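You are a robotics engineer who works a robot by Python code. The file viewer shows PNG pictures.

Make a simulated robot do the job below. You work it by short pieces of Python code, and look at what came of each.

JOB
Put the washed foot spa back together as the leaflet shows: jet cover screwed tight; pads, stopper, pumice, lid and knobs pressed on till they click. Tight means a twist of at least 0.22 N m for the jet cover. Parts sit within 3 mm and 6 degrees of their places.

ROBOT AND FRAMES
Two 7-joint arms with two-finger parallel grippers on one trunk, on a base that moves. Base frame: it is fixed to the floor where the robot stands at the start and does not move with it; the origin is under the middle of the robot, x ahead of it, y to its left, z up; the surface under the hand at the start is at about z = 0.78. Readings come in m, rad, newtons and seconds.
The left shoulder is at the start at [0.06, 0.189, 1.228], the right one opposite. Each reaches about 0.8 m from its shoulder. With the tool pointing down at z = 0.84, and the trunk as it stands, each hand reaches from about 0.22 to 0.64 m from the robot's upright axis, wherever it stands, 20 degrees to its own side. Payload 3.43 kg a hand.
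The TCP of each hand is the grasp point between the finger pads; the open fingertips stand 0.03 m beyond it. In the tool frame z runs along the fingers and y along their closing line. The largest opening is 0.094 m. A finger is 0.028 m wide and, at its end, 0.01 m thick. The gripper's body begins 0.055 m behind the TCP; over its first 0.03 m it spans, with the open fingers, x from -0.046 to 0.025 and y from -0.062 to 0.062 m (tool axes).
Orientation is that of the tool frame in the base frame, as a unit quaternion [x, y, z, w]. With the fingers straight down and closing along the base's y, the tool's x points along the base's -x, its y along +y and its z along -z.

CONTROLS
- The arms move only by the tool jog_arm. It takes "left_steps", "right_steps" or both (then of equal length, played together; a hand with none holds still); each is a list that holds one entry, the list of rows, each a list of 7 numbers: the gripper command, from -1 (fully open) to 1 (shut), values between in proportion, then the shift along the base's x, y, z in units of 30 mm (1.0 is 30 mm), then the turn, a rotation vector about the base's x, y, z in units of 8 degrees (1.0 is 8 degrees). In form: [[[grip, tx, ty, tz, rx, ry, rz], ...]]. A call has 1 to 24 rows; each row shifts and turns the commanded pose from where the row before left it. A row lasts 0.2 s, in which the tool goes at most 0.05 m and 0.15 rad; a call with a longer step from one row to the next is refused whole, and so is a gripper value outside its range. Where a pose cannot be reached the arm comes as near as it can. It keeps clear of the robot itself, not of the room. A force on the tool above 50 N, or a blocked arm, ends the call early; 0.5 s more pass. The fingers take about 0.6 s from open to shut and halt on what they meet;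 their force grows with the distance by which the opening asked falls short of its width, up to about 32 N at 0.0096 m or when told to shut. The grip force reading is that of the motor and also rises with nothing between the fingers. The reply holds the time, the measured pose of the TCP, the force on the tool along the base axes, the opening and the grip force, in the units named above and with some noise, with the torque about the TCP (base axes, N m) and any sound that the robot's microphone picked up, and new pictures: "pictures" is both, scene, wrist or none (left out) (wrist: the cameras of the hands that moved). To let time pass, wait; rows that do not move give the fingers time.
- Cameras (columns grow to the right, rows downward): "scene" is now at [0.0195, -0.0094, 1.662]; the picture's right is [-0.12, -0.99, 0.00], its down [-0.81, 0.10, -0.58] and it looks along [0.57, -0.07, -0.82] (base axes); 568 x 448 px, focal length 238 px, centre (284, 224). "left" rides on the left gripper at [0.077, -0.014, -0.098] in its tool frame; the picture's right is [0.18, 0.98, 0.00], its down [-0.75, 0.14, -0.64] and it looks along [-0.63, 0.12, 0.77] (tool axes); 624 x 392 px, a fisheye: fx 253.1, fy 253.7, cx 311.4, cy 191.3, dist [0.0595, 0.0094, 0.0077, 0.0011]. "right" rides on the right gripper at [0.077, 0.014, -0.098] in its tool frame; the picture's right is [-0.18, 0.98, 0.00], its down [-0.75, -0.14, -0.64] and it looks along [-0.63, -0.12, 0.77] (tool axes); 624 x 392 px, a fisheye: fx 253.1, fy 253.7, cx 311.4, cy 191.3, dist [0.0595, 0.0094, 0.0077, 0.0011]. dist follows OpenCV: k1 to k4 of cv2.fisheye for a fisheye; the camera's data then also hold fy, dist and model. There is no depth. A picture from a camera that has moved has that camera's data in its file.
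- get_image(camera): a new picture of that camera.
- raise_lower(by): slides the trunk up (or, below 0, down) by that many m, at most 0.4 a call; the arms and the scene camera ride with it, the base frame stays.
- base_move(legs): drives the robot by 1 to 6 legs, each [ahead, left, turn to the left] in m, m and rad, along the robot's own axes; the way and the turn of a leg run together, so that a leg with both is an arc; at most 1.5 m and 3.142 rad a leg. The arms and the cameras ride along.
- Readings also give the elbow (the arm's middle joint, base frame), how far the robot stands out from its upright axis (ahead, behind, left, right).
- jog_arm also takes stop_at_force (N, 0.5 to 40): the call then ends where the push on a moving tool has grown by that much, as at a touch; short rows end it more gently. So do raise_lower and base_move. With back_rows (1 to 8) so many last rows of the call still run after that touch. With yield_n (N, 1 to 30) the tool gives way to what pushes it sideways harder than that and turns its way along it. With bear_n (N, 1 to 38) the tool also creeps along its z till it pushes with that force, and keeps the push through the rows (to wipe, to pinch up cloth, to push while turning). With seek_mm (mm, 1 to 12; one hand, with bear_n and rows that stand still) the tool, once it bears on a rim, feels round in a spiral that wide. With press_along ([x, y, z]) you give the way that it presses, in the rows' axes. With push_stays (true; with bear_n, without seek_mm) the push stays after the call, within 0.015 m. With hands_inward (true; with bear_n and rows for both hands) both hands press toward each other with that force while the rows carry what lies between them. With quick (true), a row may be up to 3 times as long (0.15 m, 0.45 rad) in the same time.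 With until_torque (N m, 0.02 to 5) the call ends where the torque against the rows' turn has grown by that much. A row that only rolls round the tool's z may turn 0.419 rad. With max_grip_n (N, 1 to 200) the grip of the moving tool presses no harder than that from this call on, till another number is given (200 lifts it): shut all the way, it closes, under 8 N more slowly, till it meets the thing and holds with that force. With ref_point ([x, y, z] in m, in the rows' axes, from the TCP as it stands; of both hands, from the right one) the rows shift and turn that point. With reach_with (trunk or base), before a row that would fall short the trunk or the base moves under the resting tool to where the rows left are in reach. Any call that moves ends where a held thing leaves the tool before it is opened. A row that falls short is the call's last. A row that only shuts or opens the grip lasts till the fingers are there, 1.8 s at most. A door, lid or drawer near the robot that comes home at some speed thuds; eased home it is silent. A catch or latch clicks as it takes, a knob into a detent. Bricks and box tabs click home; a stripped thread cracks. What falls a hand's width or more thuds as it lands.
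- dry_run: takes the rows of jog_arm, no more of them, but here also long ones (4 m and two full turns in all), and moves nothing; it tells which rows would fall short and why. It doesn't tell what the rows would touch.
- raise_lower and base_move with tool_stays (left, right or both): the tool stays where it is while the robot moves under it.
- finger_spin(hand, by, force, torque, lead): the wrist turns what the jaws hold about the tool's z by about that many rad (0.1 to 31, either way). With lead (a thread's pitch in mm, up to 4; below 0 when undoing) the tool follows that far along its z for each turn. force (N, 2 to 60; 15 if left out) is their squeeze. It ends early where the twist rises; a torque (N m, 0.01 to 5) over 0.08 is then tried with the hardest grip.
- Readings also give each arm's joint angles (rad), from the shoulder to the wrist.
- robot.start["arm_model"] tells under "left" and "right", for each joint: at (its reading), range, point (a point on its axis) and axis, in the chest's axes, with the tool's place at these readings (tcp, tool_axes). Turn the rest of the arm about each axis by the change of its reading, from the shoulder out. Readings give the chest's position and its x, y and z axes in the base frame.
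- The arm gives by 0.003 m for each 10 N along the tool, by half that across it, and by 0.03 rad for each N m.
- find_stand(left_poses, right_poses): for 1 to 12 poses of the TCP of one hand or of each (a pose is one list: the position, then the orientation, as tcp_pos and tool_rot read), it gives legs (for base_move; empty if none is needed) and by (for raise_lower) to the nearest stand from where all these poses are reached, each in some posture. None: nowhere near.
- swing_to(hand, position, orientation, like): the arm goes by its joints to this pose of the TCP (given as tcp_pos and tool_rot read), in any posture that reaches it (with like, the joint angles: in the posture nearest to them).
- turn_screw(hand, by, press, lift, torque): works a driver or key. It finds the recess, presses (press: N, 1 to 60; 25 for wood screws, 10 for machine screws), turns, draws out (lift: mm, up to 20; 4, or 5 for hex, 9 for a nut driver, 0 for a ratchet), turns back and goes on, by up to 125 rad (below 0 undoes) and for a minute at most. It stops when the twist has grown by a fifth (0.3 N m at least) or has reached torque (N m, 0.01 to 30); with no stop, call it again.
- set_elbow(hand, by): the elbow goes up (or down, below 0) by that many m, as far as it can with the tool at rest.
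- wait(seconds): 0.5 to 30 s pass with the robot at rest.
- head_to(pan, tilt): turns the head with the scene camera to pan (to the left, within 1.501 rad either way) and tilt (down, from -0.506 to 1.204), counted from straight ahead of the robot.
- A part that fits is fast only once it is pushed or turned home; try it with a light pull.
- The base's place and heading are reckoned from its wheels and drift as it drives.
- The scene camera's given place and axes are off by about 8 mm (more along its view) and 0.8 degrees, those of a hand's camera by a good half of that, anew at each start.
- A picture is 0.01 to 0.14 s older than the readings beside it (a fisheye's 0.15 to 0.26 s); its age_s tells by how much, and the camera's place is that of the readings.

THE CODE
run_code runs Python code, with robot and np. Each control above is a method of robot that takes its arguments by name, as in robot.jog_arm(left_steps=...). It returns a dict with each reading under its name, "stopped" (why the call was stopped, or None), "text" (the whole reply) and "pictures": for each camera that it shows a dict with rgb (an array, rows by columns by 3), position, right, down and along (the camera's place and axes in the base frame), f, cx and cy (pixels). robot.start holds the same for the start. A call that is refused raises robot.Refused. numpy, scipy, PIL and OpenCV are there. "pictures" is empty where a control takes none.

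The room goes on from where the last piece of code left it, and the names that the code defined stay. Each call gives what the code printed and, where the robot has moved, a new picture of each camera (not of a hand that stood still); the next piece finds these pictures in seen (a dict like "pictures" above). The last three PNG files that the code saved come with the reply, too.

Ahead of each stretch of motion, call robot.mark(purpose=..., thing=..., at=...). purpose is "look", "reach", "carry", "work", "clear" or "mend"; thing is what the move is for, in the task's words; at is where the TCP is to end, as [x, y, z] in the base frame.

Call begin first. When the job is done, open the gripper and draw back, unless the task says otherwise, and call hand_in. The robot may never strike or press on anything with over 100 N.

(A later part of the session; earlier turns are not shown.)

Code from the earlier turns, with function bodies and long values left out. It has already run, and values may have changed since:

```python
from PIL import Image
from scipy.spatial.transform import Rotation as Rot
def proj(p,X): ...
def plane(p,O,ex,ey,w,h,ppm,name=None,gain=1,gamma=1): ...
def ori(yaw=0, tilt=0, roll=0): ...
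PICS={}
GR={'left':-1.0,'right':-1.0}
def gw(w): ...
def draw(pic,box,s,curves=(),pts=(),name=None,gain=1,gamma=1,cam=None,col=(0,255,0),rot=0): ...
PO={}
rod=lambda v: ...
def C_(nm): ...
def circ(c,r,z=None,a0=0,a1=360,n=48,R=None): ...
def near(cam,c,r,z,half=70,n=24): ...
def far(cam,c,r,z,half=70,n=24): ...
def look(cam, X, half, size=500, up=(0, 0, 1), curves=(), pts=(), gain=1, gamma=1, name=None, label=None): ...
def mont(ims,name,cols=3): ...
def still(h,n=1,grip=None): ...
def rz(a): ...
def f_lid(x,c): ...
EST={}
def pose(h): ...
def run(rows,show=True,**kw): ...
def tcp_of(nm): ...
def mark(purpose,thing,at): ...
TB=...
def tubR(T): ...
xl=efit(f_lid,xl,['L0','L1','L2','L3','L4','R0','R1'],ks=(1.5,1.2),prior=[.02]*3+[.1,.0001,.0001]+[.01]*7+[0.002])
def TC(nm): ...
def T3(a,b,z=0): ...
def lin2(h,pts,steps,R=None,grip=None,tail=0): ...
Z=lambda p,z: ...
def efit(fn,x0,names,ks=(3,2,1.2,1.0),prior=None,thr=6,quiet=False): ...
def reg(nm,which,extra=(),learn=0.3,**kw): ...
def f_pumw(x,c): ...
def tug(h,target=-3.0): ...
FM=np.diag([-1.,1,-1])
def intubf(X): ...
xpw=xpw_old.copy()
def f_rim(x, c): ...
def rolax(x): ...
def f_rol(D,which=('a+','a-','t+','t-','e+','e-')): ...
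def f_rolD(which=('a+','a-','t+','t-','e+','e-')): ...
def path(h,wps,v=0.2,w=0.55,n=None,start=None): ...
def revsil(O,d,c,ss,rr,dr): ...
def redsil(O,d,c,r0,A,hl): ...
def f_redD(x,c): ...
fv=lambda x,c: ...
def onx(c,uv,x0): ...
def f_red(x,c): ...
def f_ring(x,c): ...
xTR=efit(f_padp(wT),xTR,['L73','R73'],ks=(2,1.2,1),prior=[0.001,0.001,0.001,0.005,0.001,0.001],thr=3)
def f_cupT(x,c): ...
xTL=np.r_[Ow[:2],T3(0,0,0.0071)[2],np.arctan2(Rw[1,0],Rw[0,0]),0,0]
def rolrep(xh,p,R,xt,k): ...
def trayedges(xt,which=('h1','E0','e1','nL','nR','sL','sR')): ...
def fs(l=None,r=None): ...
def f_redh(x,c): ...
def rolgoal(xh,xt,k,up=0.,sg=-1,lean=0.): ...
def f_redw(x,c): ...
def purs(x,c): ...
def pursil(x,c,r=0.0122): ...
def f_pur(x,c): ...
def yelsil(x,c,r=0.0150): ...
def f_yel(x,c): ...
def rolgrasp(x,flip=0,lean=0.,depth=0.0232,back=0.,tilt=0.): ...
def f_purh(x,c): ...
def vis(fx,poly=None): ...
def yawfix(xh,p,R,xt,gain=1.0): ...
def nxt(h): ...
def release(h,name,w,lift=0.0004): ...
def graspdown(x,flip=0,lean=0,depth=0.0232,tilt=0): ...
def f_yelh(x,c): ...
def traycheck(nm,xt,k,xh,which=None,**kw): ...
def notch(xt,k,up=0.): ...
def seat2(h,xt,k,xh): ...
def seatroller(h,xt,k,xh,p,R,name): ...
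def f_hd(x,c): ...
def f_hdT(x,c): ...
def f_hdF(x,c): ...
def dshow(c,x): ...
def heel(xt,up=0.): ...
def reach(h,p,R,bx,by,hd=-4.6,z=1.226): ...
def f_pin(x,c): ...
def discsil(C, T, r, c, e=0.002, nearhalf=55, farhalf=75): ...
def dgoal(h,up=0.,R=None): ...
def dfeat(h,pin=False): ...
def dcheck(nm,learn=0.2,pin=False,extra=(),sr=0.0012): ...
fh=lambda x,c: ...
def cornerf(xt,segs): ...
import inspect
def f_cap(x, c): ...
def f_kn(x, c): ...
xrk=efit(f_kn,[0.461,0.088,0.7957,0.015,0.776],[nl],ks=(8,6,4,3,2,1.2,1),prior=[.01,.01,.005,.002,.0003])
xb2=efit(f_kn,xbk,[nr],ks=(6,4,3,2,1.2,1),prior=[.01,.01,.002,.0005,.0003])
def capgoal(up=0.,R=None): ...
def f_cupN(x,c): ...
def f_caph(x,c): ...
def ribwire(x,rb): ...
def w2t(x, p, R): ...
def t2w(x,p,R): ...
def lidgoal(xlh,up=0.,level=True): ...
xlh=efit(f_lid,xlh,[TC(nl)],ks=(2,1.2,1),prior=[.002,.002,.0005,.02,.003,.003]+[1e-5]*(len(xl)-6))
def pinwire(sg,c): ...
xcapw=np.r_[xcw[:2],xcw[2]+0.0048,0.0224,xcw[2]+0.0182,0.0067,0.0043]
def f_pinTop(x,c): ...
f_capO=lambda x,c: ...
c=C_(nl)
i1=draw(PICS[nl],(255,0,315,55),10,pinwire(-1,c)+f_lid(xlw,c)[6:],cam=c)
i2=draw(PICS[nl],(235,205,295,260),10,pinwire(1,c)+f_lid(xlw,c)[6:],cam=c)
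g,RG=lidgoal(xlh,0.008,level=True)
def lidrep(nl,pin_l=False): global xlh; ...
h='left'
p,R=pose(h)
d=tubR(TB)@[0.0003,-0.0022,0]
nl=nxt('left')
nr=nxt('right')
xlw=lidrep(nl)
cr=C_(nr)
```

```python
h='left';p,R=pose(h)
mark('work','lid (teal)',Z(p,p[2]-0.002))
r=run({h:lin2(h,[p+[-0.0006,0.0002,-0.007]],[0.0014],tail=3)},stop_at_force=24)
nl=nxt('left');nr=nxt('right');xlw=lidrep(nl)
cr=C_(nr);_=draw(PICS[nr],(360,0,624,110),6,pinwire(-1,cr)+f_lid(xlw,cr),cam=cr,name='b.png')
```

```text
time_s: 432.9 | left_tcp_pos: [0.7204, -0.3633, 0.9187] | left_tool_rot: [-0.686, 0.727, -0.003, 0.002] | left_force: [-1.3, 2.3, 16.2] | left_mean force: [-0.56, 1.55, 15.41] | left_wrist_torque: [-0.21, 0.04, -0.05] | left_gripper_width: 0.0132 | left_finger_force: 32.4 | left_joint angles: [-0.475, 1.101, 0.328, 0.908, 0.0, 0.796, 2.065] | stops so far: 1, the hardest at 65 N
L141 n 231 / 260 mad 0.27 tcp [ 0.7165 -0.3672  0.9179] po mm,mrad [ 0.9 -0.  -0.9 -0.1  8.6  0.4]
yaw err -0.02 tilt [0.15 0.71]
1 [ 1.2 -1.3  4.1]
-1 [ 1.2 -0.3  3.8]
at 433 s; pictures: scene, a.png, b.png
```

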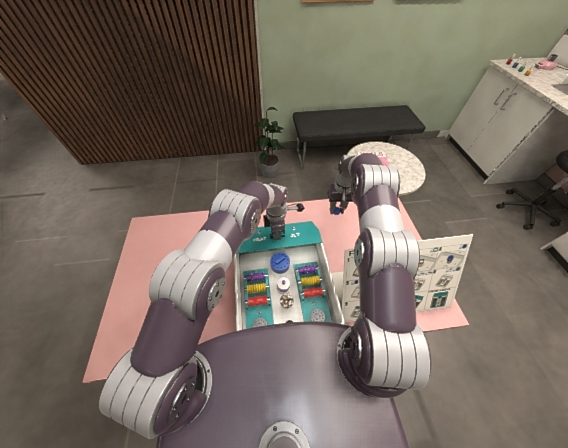

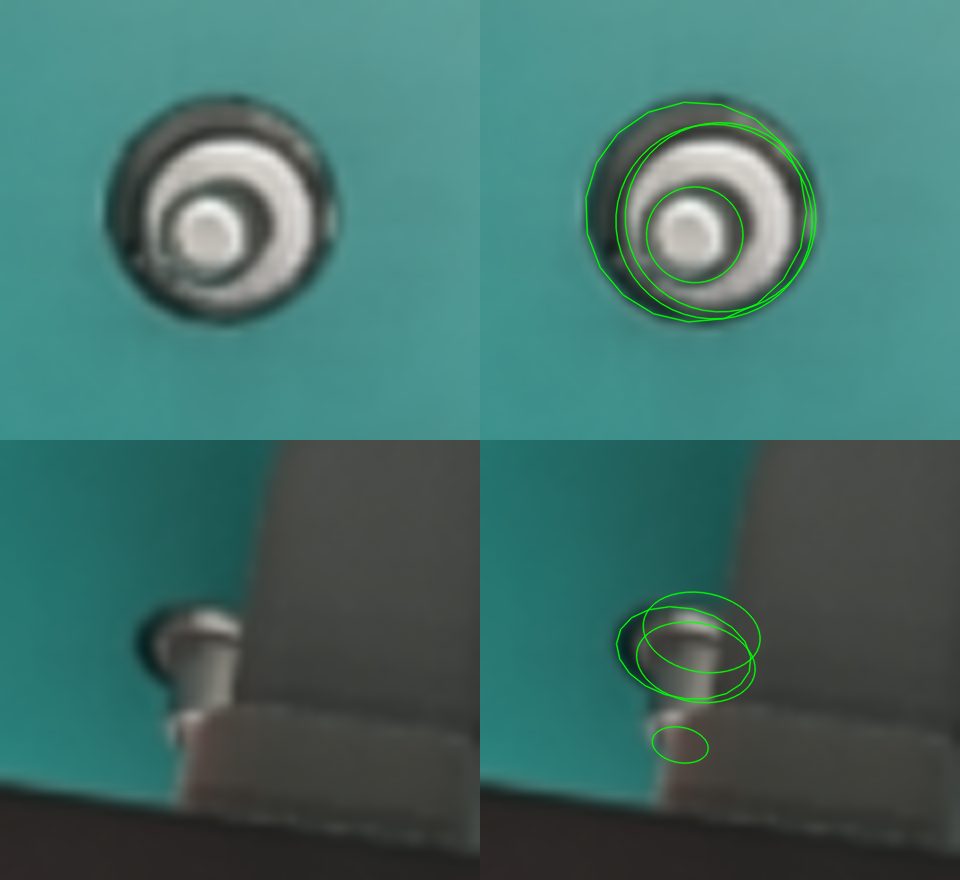

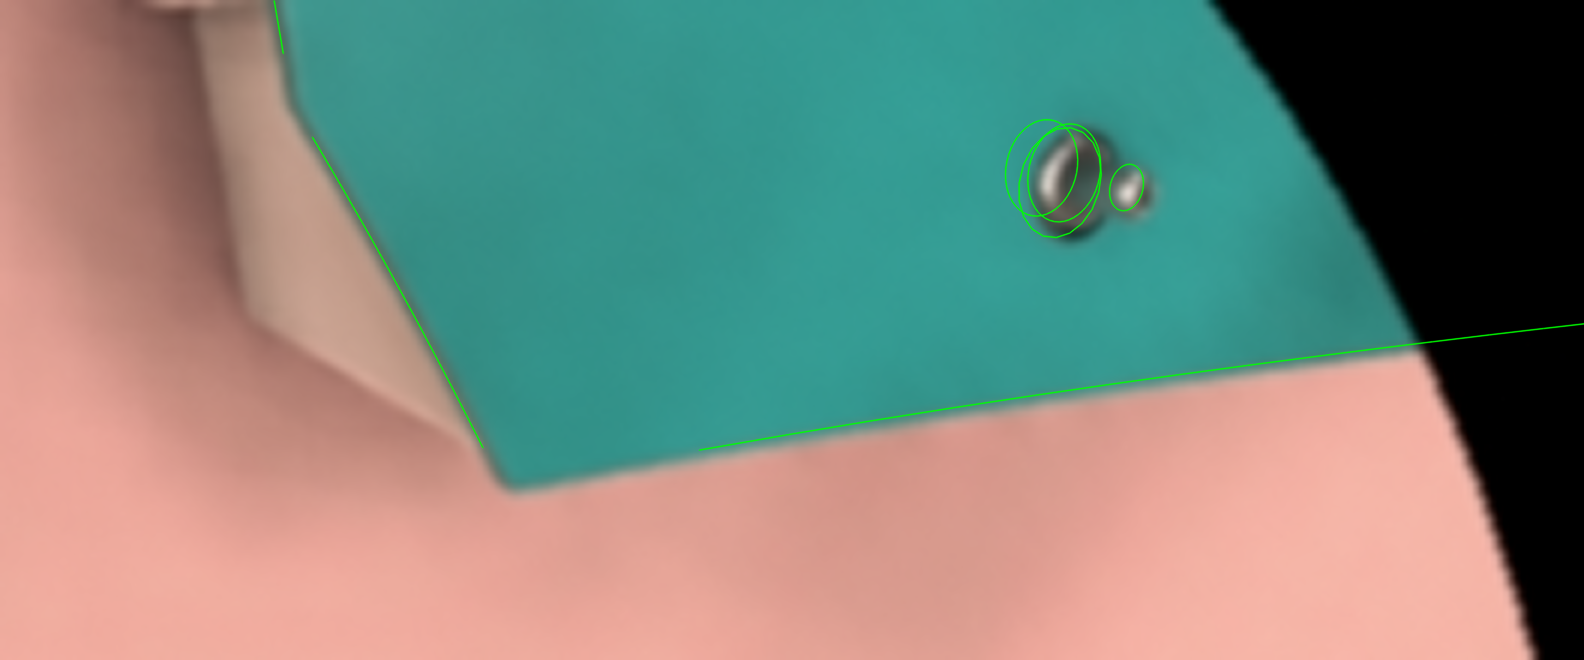

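```python
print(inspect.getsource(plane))
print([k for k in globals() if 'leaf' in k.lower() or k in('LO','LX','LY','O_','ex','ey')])
ims=[np.clip(PICS[n]['rgb'],0,255).astype(np.uint8) for n in['R1','R2','R3','R9']]
mont(ims,'a.png',2)
```

```text
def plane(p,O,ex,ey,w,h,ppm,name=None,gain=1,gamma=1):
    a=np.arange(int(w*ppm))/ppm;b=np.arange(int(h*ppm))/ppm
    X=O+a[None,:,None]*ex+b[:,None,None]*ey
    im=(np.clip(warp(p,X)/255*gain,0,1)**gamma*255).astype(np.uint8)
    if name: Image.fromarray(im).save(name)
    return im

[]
at 433 s; pictures: a.png
```

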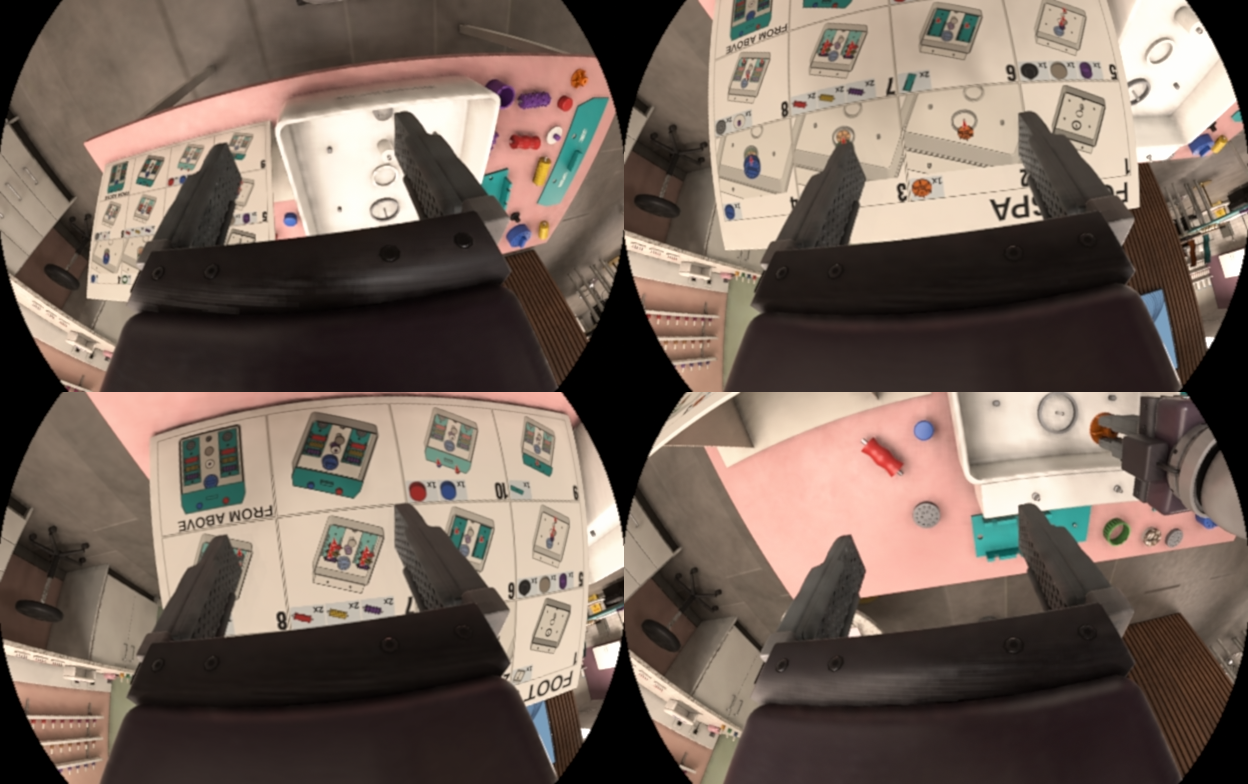

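```python
im=np.clip(PICS['R3']['rgb'],0,255).astype(np.uint8)[0:150,150:600]
Image.fromarray(im[::-1,::-1]).resize((1800,600),Image.LANCZOS).save('a.png')
im=np.clip(PICS['R2']['rgb'],0,255).astype(np.uint8)[0:260,80:520]
Image.fromarray(im[::-1,::-1]).resize((1760,1040),Image.LANCZOS).save('b.png')
```

```text
at 433 s; pictures: a.png, b.png
```

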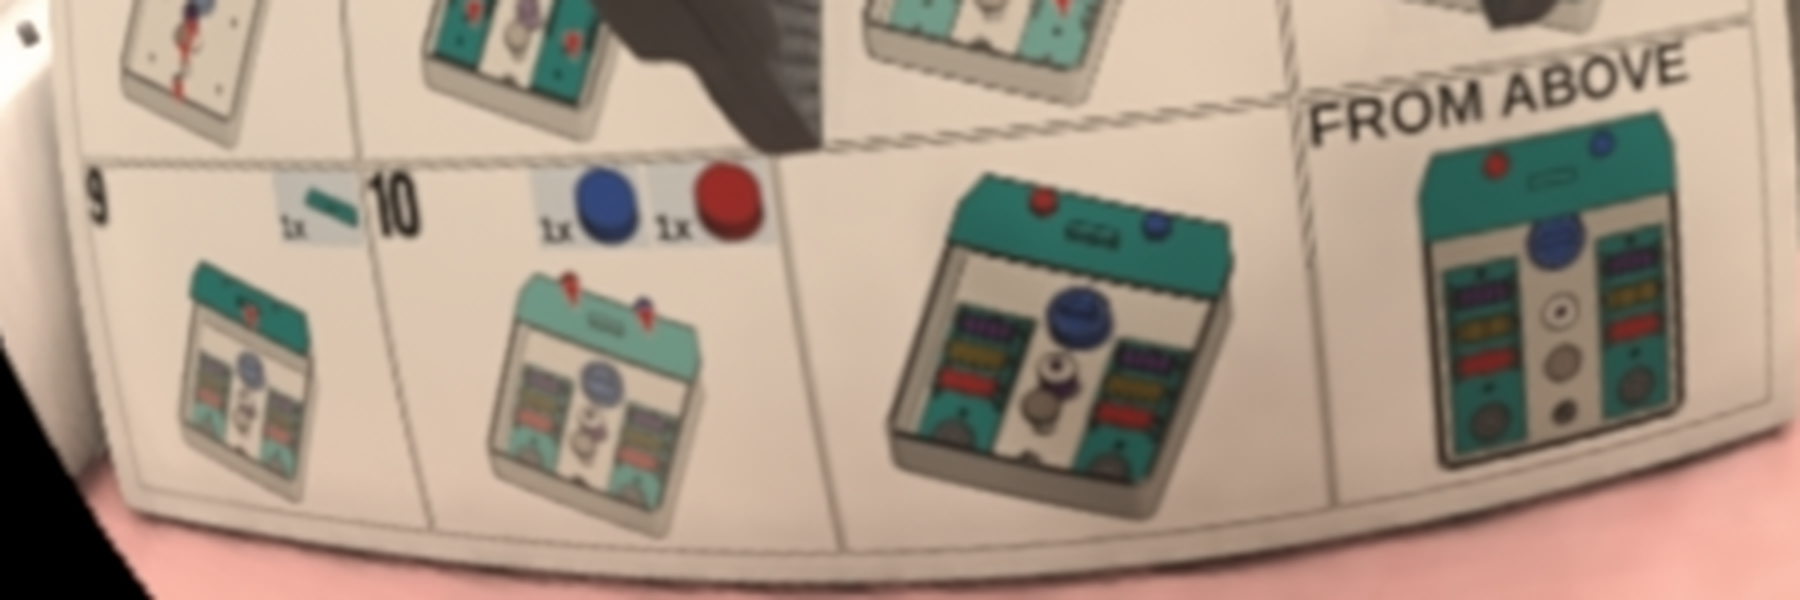

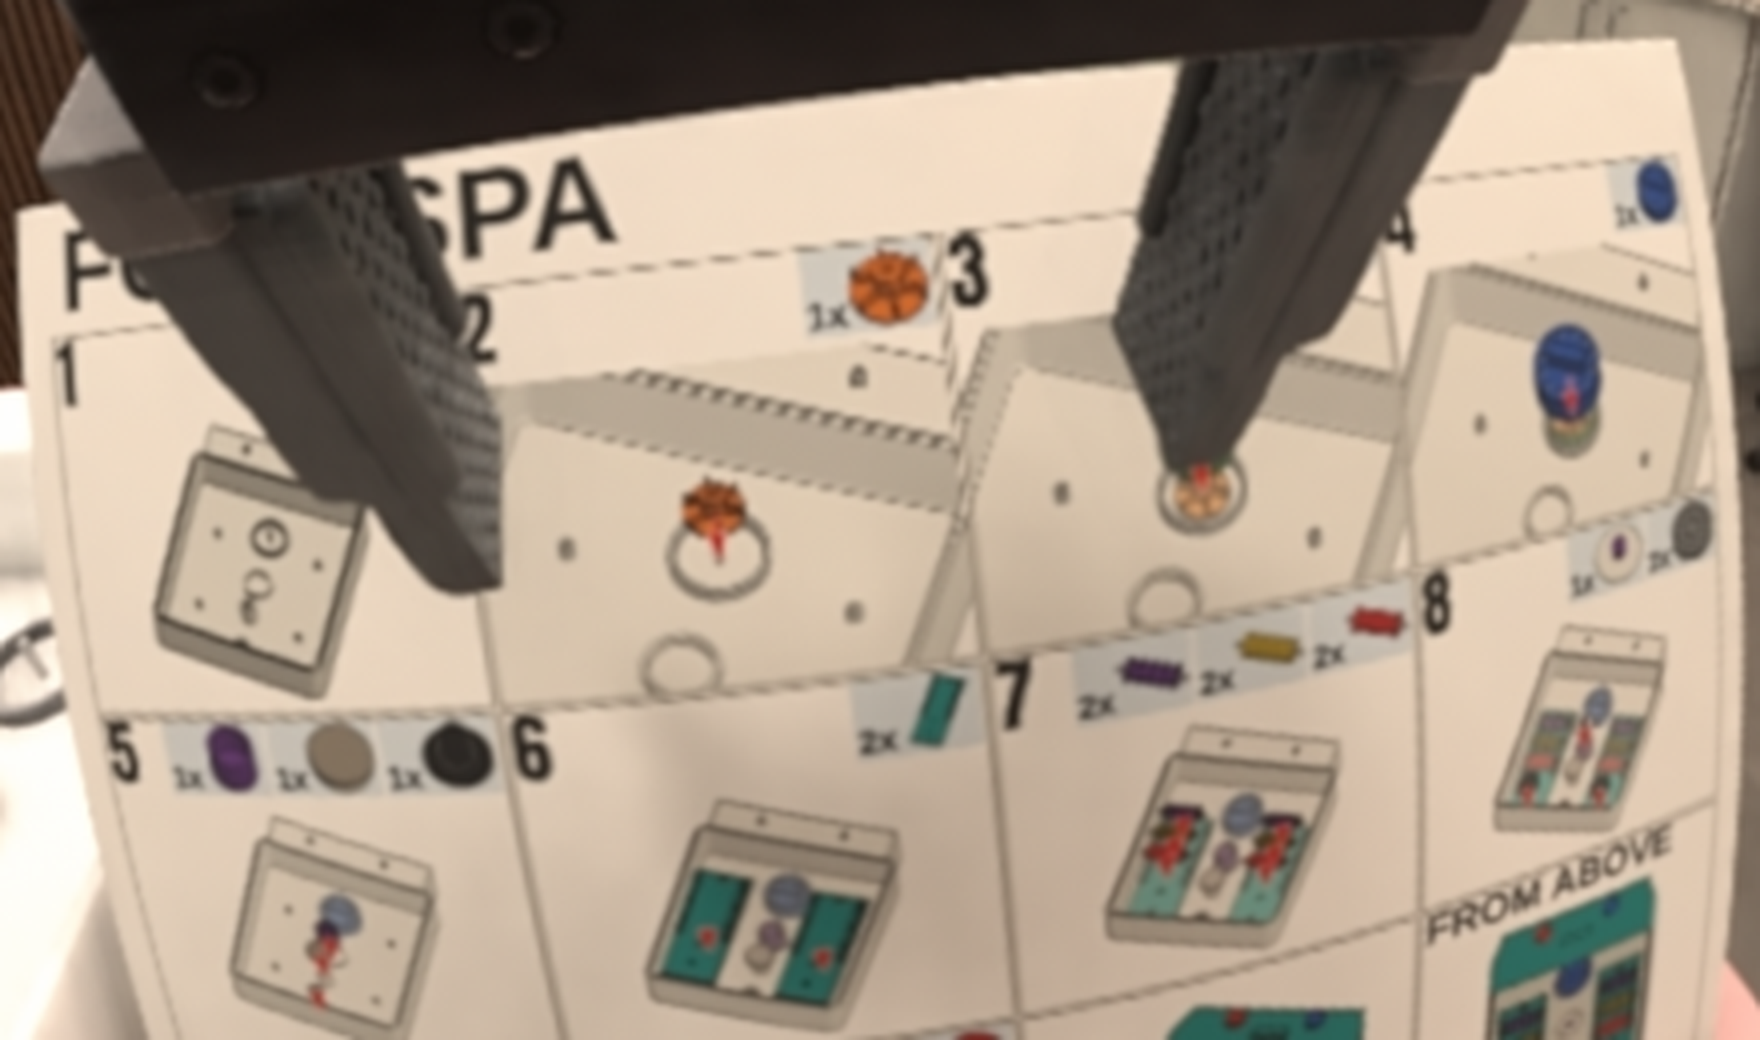

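```python
r=tug('left',0.5)
mark('clear','teal top plate',Z(pose('left')[0],0.96))
r=run({'left':still('left',3,gw(0.05))})
nl=nxt('left');nr=nxt('right')
def f_knh(x,c): return [far(c,x,x[3]-0.0003,x[2],50,16),near(c,x,x[3]-0.0003,x[4],55,20)]
xbh=efit(f_knh,[-0.002,0,-0.0175,0.0156,-0.0372],[TC('R130'),TC(nr)],ks=(4,3,2,1.2,1),prior=[.003,.003,.001,.0002,.0006])
draw(PICS[nr],(260,100,370,200),8,f_knh(xbh,TC(nr)),cam=TC(nr),name='a.png')
print(xb2,xrk)
```

```text
time_s: 434.2 | left_tcp_pos: [0.7203, -0.3633, 0.9186] | left_tool_rot: [-0.686, 0.728, -0.002, 0.0] | left_force: [0.0, -0.2, 5.9] | left_mean force: [0.3, 0.46, 6.19] | left_wrist_torque: [-0.19, -0.03, -0.07] | left_gripper_width: 0.0132 | left_finger_force: 32.3 | left_joint angles: [-0.476, 1.094, 0.333, 0.915, 0.0, 0.791, 2.065] | stops so far: 1, the hardest at 65 N
time_s: 436.1 | left_tcp_pos: [0.7208, -0.3632, 0.9187] | left_tool_rot: [-0.687, 0.727, -0.002, 0.0] | left_force: [0.8, 0.1, 0.5] | left_mean force: [-0.3, -0.04, 0.24] | left_wrist_torque: [-0.01, -0.02, 0.01] | left_gripper_width: 0.0506 | left_finger_force: 0.0 | left_joint angles: [-0.475, 1.094, 0.333, 0.915, 0.0, 0.794, 2.063] | stops so far: 1, the hardest at 65 N
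fit [-0.0009 -0.0004 -0.0185  0.0156 -0.0369] n 70 of 72 mad px 0.1
[ 0.6205 -0.5705  0.7968  0.0156  0.7762] [0.465  0.088  0.7942 0.0156 0.776 ]
at 436 s; pictures: scene, left, a.png
```

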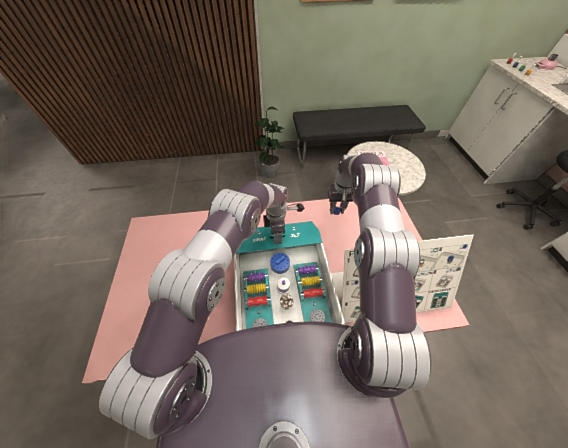

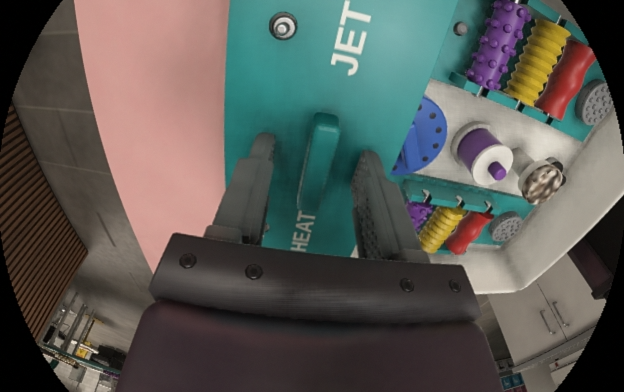

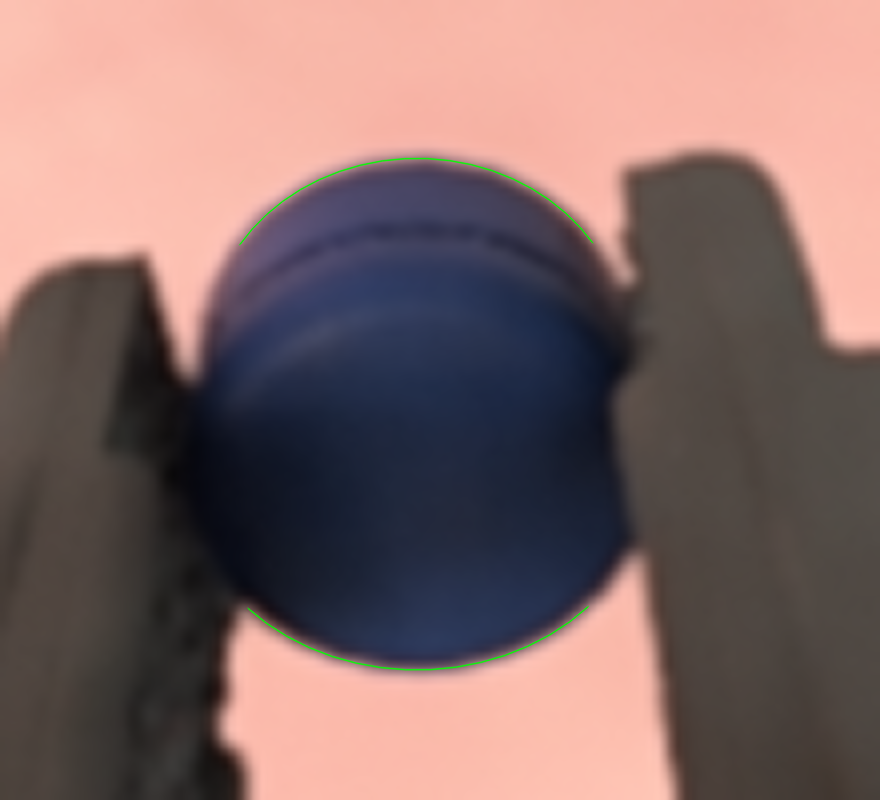

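```python
pl=pose('left')[0];pr=pose('right')[0];RL=ori(86);RR=ori(-4)
PINW={s:T3(TB['ka'],s*TB['ky'],0.8825-TB['zf']) for s in(1,-1)}
def kngoal(xh,s,R,up=0.): return PINW[s]+[0,0,up]-R.apply(FM@np.array([xh[0],xh[1],xh[4]]))
gr=kngoal(xbh,-1,RR,0.045)
gl=np.array([xrk[0],xrk[1],0.831])+RL.apply([-0.002,-0.0007,0])*[1,1,0]
lw=[(Z(pl,0.945),RL,None,0.12),(np.array([0.70,-0.33,0.965]),RL,None),(np.array([0.57,-0.10,0.955]),RL,None),(Z(gl,0.885)+[0.006,-0.012,0],RL,None),(gl,RL,None,0.1)]
rw=[(Z(gr,0.968)+[0.003,-0.03,0],RR,None),(gr,RR,None,0.08)]
ll_=path('left',lw);n=len(ll_);rr_=still('right',5)+path('right',rw,n=n-5);print(n)
t=robot.dry_run(left_steps=[ll_],right_steps=[rr_])['text'];print(t[:200])
A=pl+np.cumsum(np.array(ll_)[:,1:4],0)*0.03;B=pr+np.cumsum(np.array(rr_)[:,1:4],0)*0.03;print(np.c_[A,B,A[:,1]-B[:,1]].round(3))
if 'every row' in t and (A[:,1]-B[:,1]).min()>0.22:
    mark('carry','blue knob to the JET pin (right hand); left hand reaches for the red knob',kngoal(xbh,-1,RR))
    r=run({'left':ll_,'right':rr_});nl=nxt('left');nr=nxt('right');print(nl,nr)
```

```text
19
every row is in reach
[[ 0.717 -0.367  0.925  0.76  -0.62   0.954  0.253]
 [ 0.714 -0.36   0.941  0.76  -0.62   0.954  0.26 ]
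 [ 0.703 -0.337  0.958  0.76  -0.62   0.954  0.283]
 [ 0.685 -0.303  0.964  0.76  -0.62   0.954  0.317]
 [ 0.665 -0.268  0.962  0.76  -0.62   0.954  0.352]
 [ 0.646 -0.234  0.961  0.76  -0.617  0.954  0.383]
 [ 0.626 -0.199  0.959  0.759 -0.608  0.955  0.409]
 [ 0.606 -0.164  0.958  0.757 -0.593  0.956  0.429]
 [ 0.587 -0.129  0.956  0.755 -0.573  0.958  0.443]
 [ 0.567 -0.095  0.951  0.752 -0.551  0.96   0.456]
 [ 0.549 -0.062  0.94   0.75  -0.529  0.962  0.468]
 [ 0.531 -0.029  0.927  0.747 -0.507  0.964  0.479]
 [ 0.512  0.005  0.914  0.745 -0.488  0.966  0.493]
 [ 0.494  0.038  0.901  0.744 -0.472  0.967  0.51 ]
 [ 0.478  0.066  0.887  0.742 -0.459  0.967  0.526]
 [ 0.47   0.081  0.87   0.741 -0.451  0.966  0.532]
 [ 0.468  0.086  0.85   0.741 -0.445  0.965  0.53 ]
 [ 0.466  0.089  0.836  0.74  -0.441  0.965  0.53 ]
 [ 0.466  0.09   0.831  0.74  -0.44   0.964  0.53 ]]
time_s: 441.2 | left_tcp_pos: [0.4615, 0.0924, 0.8312] | left_tool_rot: [-0.687, 0.727, -0.003, -0.001] | left_force: [-0.1, 0.4, 0.7] | left_wrist_torque: [0.03, 0.04, 0.01] | left_gripper_width: 0.0506 | left_finger_force: 0.0 | left_joint angles: [0.845, 0.585, 1.072, 1.546, -0.068, -0.063, 0.812] | right_tcp_pos: [0.7445, -0.4357, 0.9656] | right_tool_rot: [0.032, 0.999, -0.001, -0.001] | right_force: [0.0, 0.4, -0.1] | right_wrist_torque: [0.0, -0.01, -0.03] | right_gripper_width: 0.0309 | right_finger_force: 25.2 | right_joint angles: [-0.134, 0.972, 0.19, 1.23, -0.002, 0.747, 0.126] | stops so far: 1, the hardest at 65 N
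L145 R146
at 441 s; pictures: scene, right, left
```

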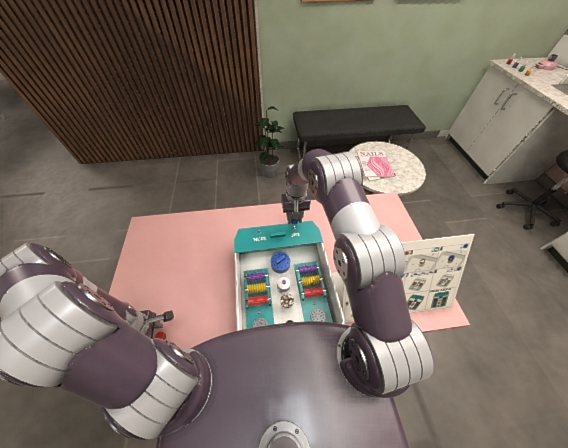

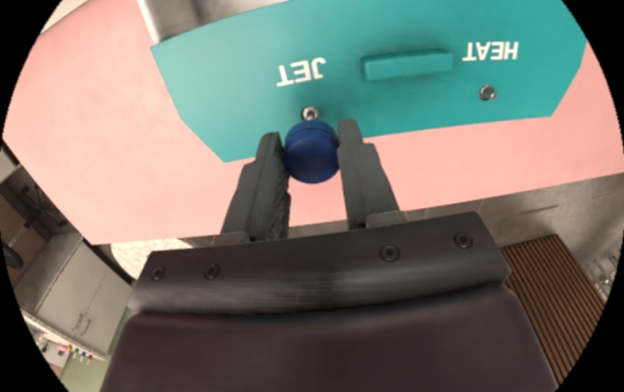

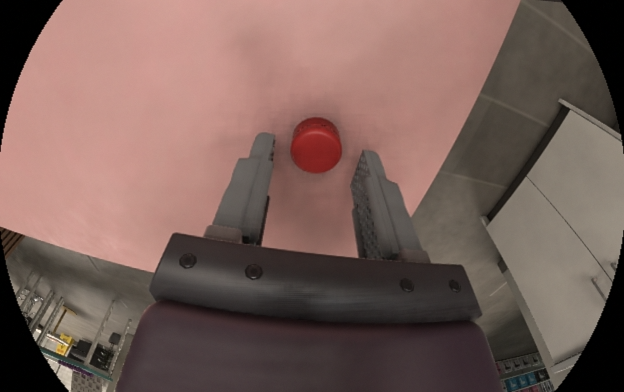

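```python
xr2=efit(f_kn,xrk,[nl],ks=(6,4,3,2,1.2,1),prior=[.01,.01,.001,.0002,.0005]);print(tcp_of(nl)[0])
x0=xlw.copy();x0[:3]=T3(TB['ka']+0.0005,-0.0005,0.8825-TB['zf']);x0[3]=TB['yaw'];x0[4:6]=0
xLW=efit(f_lid,x0,[nr],ks=(4,3,2,1.2,1),prior=[.004,.004,.0015,.01,.003,.003,1e-5,.0005,.0005,.001,.0005,.001,.0003,1e-5])
c=C_(nr);print(tcp_of(nr)[0],intubf(xLW[:3]),np.degrees(xLW[3:6]))
draw(PICS[nr],(130,0,610,200),3.3,f_lid(xLW,c),cam=c,name='a.png')
ims=[]
for s in(-1,1): ims+=[look(c,PINW[s]+[0,0,0.003],0.015,400),look(c,PINW[s]+[0,0,0.003],0.015,400,curves=pinwire(s,c)+f_lid(xLW,c)[6:])]
mont(ims,'b.png',4)
```

```text
fit [0.462  0.0876 0.7944 0.0157 0.776 ] n 52 of 52 mad px 0.19
[0.4628 0.0921 0.8311]
fit [ 0.7445 -0.3712  0.8847 -0.0719  0.0007  0.0006  0.0697  0.0261 -0.0796 -0.0204  0.1687  0.1488  0.0062  0.0032] n 102 of 160 mad px 0.09
[ 0.7404 -0.4383  0.9653] [ 0.1082 -0.0009  0.0904] [-4.1213  0.0427  0.0365]
at 441 s; pictures: a.png, b.png
```

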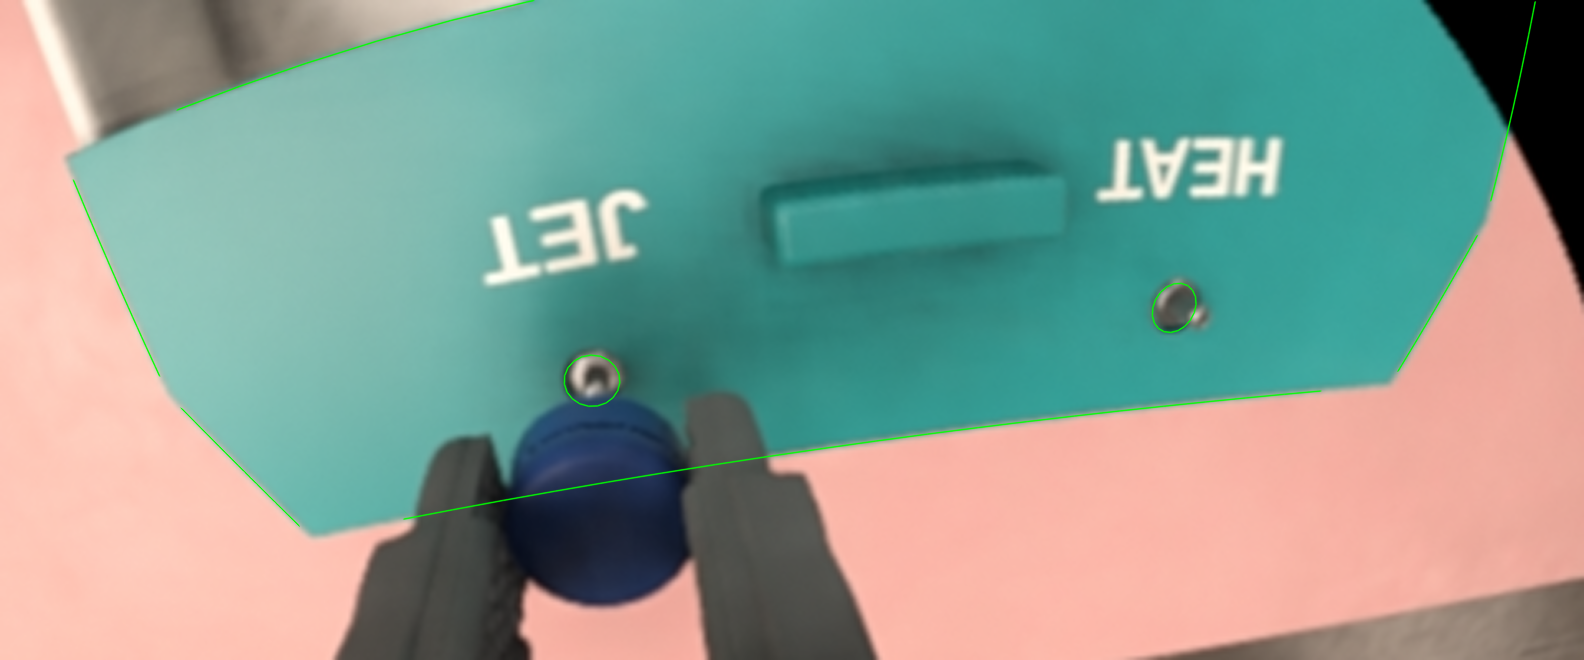

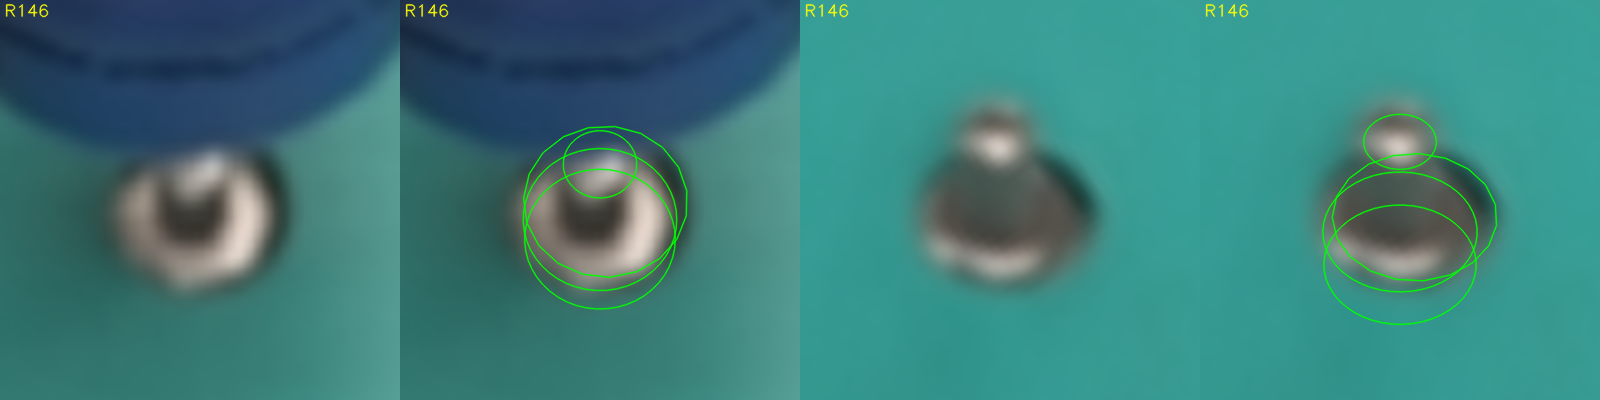

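```python
look(c,PINW[-1]+[0,0,0.003],0.015,400);vc=look.vc;d=vc['_C']@np.array([(193-vc['cx'])/vc['f'],(216-vc['cy'])/vc['f'],1.]);rayR=(vc['position'].copy(),d)
look(c,PINW[1]+[0,0,0.003],0.015,400);vc=look.vc;d=vc['_C']@np.array([(198-vc['cx'])/vc['f'],(216-vc['cy'])/vc['f'],1.]);rayL=(vc['position'].copy(),d)
atz=lambda ry,z:ry[0]+ry[1]*(z-ry[0][2])/ry[1][2]
for z in(0.882,0.8835,0.885): print(z,intubf(atz(rayR,z)),intubf(atz(rayL,z)),np.linalg.norm(atz(rayR,z)-atz(rayL,z)))
PINW[-1]=atz(rayR,0.8835);PINW[1]=atz(rayL,0.8835)
EST['right']=tcp_of(nr);EST['left']=tcp_of(nl);nr0=nr
gr=kngoal(xbh,-1,RR,0.0105+0.004)
gl=np.array([xr2[0],xr2[1],0.8135])+RL.apply([-0.002,-0.0007,0])*[1,1,0]
rr_=path('right',[(gr,RR,None)],v=0.04);ll_=path('left',[(gl,RL,None)],n=len(rr_));print(len(rr_),gr,gl)
r=run({'left':ll_,'right':rr_})
nl=nxt('left');nr=nxt('right');print(nl,nr)
xr3=efit(f_kn,xr2,[nl],ks=(3,2,1.2,1),prior=[.01,.01,.001,.0002,.0005]);p,R=tcp_of(nl);print('red knob bottom in tool',R.inv().apply(np.r_[xr3[:2],xr3[4]]-p))
```

```text
0.882 [ 0.1081 -0.0697  0.0878] [0.1084 0.0713 0.0878] 0.14104629660763837
0.8835 [ 0.1075 -0.0696  0.0893] [0.1078 0.0703 0.0893] 0.13984998273159327
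0.885 [ 0.1069 -0.0695  0.0908] [0.1072 0.0692 0.0908] 0.13865366885554792
6 [ 0.7399 -0.4393  0.9349] [0.4628 0.0896 0.8135]
time_s: 443.4 | left_tcp_pos: [0.4616, 0.0893, 0.8103] | left_tool_rot: [-0.687, 0.727, -0.003, -0.001] | left_force: [-0.5, -0.2, 0.8] | left_wrist_torque: [-0.01, 0.02, 0.01] | left_gripper_width: 0.0506 | left_finger_force: 0.0 | left_joint angles: [0.834, 0.696, 1.033, 1.522, -0.035, -0.11, 0.791] | right_tcp_pos: [0.7447, -0.4388, 0.9349] | right_tool_rot: [0.028, 1.0, -0.002, 0.0] | right_force: [-0.9, -0.2, -0.4] | right_wrist_torque: [-0.02, 0.0, 0.01] | right_gripper_width: 0.0309 | right_finger_force: 25.3 | right_joint angles: [-0.129, 1.04, 0.204, 1.194, -0.003, 0.703, 0.112] | stops so far: 1, the hardest at 65 N
L147 R148
fit [0.4621 0.0868 0.7942 0.0158 0.7761] n 51 of 52 mad px 0.1
red knob bottom in tool [0.001  0.0009 0.0353]
at 443 s; pictures: scene, right, left
```

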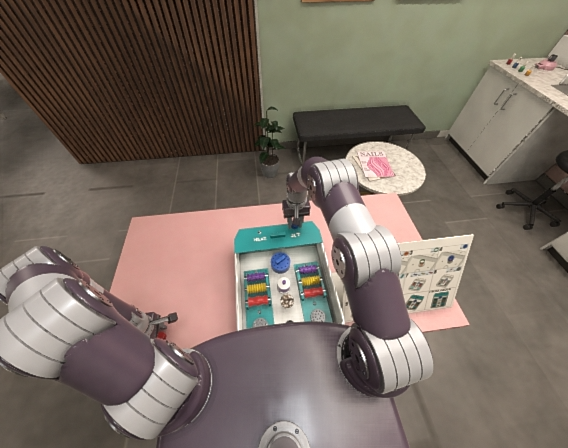

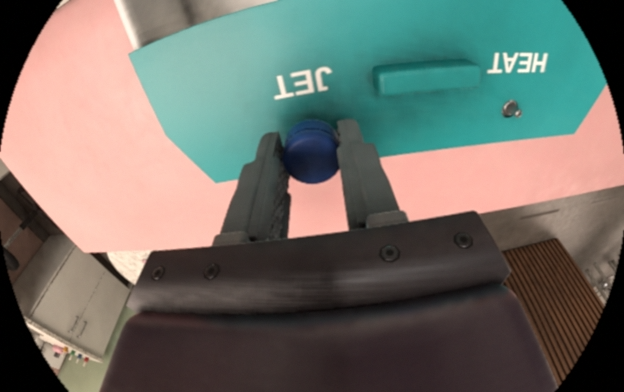

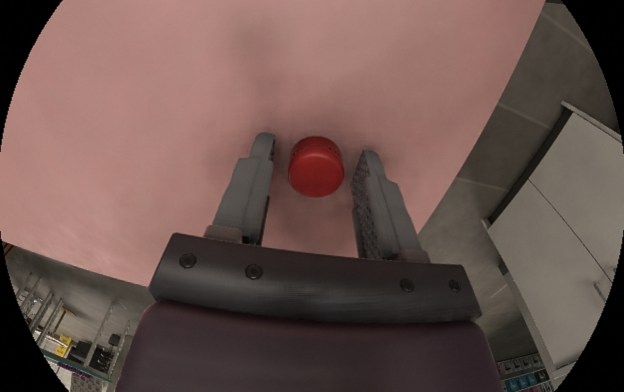

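```python
cp_=C_(nr0)['position'];s_=(cp_[2]-0.8835)/(cp_[2]-xLW[2]);xLS=xLW.copy();xLS[:3]=cp_+s_*(xLW[:3]-cp_);xLS[6:13]*=s_
def f_lidV(x,c):
    out=[]
    for X in f_lid(x,c)[:6]:
        uv=proj(c,X);ok=~((uv[:,0]>215)&(uv[:,0]<410)&(uv[:,1]>108))&(uv[:,1]>2)&(np.hypot(uv[:,0]-311,uv[:,1]-191)<305)
        i=0
        while i<len(X):
            j=i
            while j<len(X) and ok[j]: j+=1
            if j-i>=3: out.append(X[i:j])
            i=j+1
    return out
def knrep(nm,xh,s,name='a.png'):
    PO.pop(nm,None);p,R=reg(nm,[],extra=[(f_lidV,xLS)],learn=0,sig=(0.002,0.004),ks=(4,3,2,1.2,1))
    xh2=efit(f_knh,xh,[TC(nm)],ks=(1.5,1),prior=[.002,.002,.0003,.0001,.0003],quiet=True)
    for x in(xh,xh2): print('knob bottom rel collar top',((p+R.apply(FM@np.array([x[0],x[1],x[4]]))-PINW[s])*1000).round(1),'tilt',(R.apply([0,0,-1])[:2]*57.3).round(2))
    c=C_(nm);draw(PICS[nm],(0,0,624,260),2.5,f_lidV(xLS,c)+[circ(PINW[k],0.0057,PINW[k][2]) for k in(1,-1)],cam=c,name=name)
    return p,R
p,R=knrep(nr,xbh,-1)
```

```text
R148 n 68 / 71 mad 0.09 tcp [ 0.74   -0.4401  0.9362] po mm,mrad [-0.   1.3  1.2  1.   0.2  0.3]
knob bottom rel collar top [ 0.1 -0.9 15.8] tilt [-0.01  0.16]
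knob bottom rel collar top [-0.2 -0.5 15.7] tilt [-0.01  0.16]
at 443 s; pictures: a.png
```

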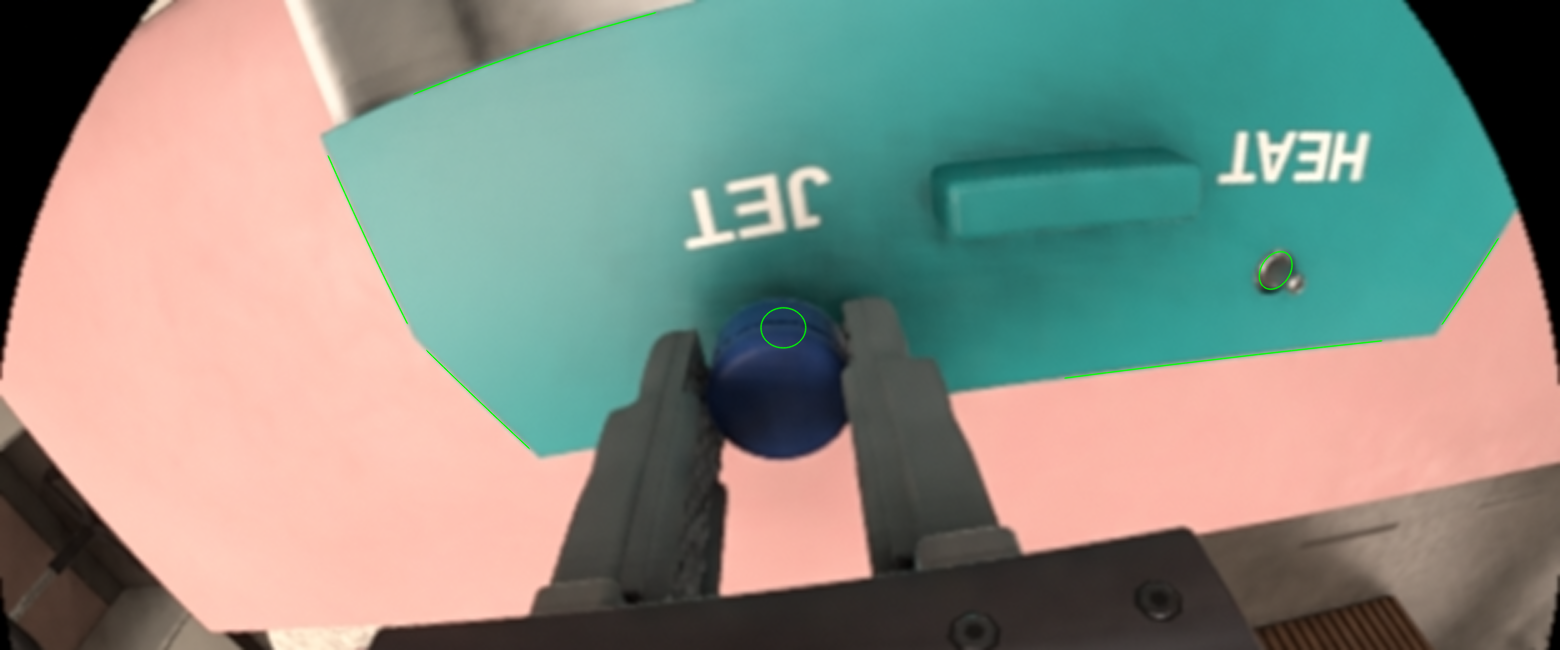

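```python
mark('reach','red knob',gl)
r=run({'left':[[GR['left'],0,0,0.0015/0.03,0,0,0]]+still('left',3,1.0)},max_grip_n=200)
h='right';p,R=pose(h);g=kngoal(xbh,-1,R)+[0.0001,-0.0002,0];print(p,g)
mark('work','blue knob onto the JET pin',g)
r=run({h:lin2(h,[Z(g,p[2]-0.003),Z(g,g[2]-0.002)],[0.002,0.002],tail=2)},stop_at_force=9,max_grip_n=200)
nr=nxt('right');p,R=knrep(nr,xbh,-1)
```

```text
time_s: 444.5 | left_tcp_pos: [0.4608, 0.0893, 0.8124] | left_tool_rot: [-0.683, 0.73, 0.0, 0.001] | left_force: [-0.1, -0.6, 0.4] | left_mean force: [-0.26, -0.08, -0.39] | left_wrist_torque: [-0.01, -0.03, -0.05] | left_gripper_width: 0.031 | left_finger_force: 31.8 | left_joint angles: [0.831, 0.688, 1.038, 1.522, -0.002, -0.108, 0.75] | stops so far: 1, the hardest at 65 N
[ 0.74   -0.4401  0.9362] [ 0.74   -0.4394  0.9204]
time_s: 447.1 | right_tcp_pos: [0.7438, -0.4362, 0.9203] | right_tool_rot: [0.028, 1.0, 0.001, 0.001] | right_force: [-0.4, 3.9, 6.6] | right_mean force: [-1.07, 3.92, 7.34] | right_wrist_torque: [0.16, -0.02, 0.0] | right_gripper_width: 0.0311 | right_finger_force: 31.3 | right_joint angles: [-0.129, 1.082, 0.208, 1.166, 0.003, 0.684, 0.106] | heard: snap | stops so far: 1, the hardest at 65 N
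R149 n 63 / 67 mad 0.09 tcp [ 0.7399 -0.4394  0.9202] po mm,mrad [-0.2  0.3 -0.4  0.3 -0.1 -0.1]
knob bottom rel collar top [ 0.1  0.  -0.1] tilt [-0.11 -0.08]
knob bottom rel collar top [ 0.1  0.  -0.2] tilt [-0.11 -0.08]
at 447 s; pictures: scene, right, left, a.png
```

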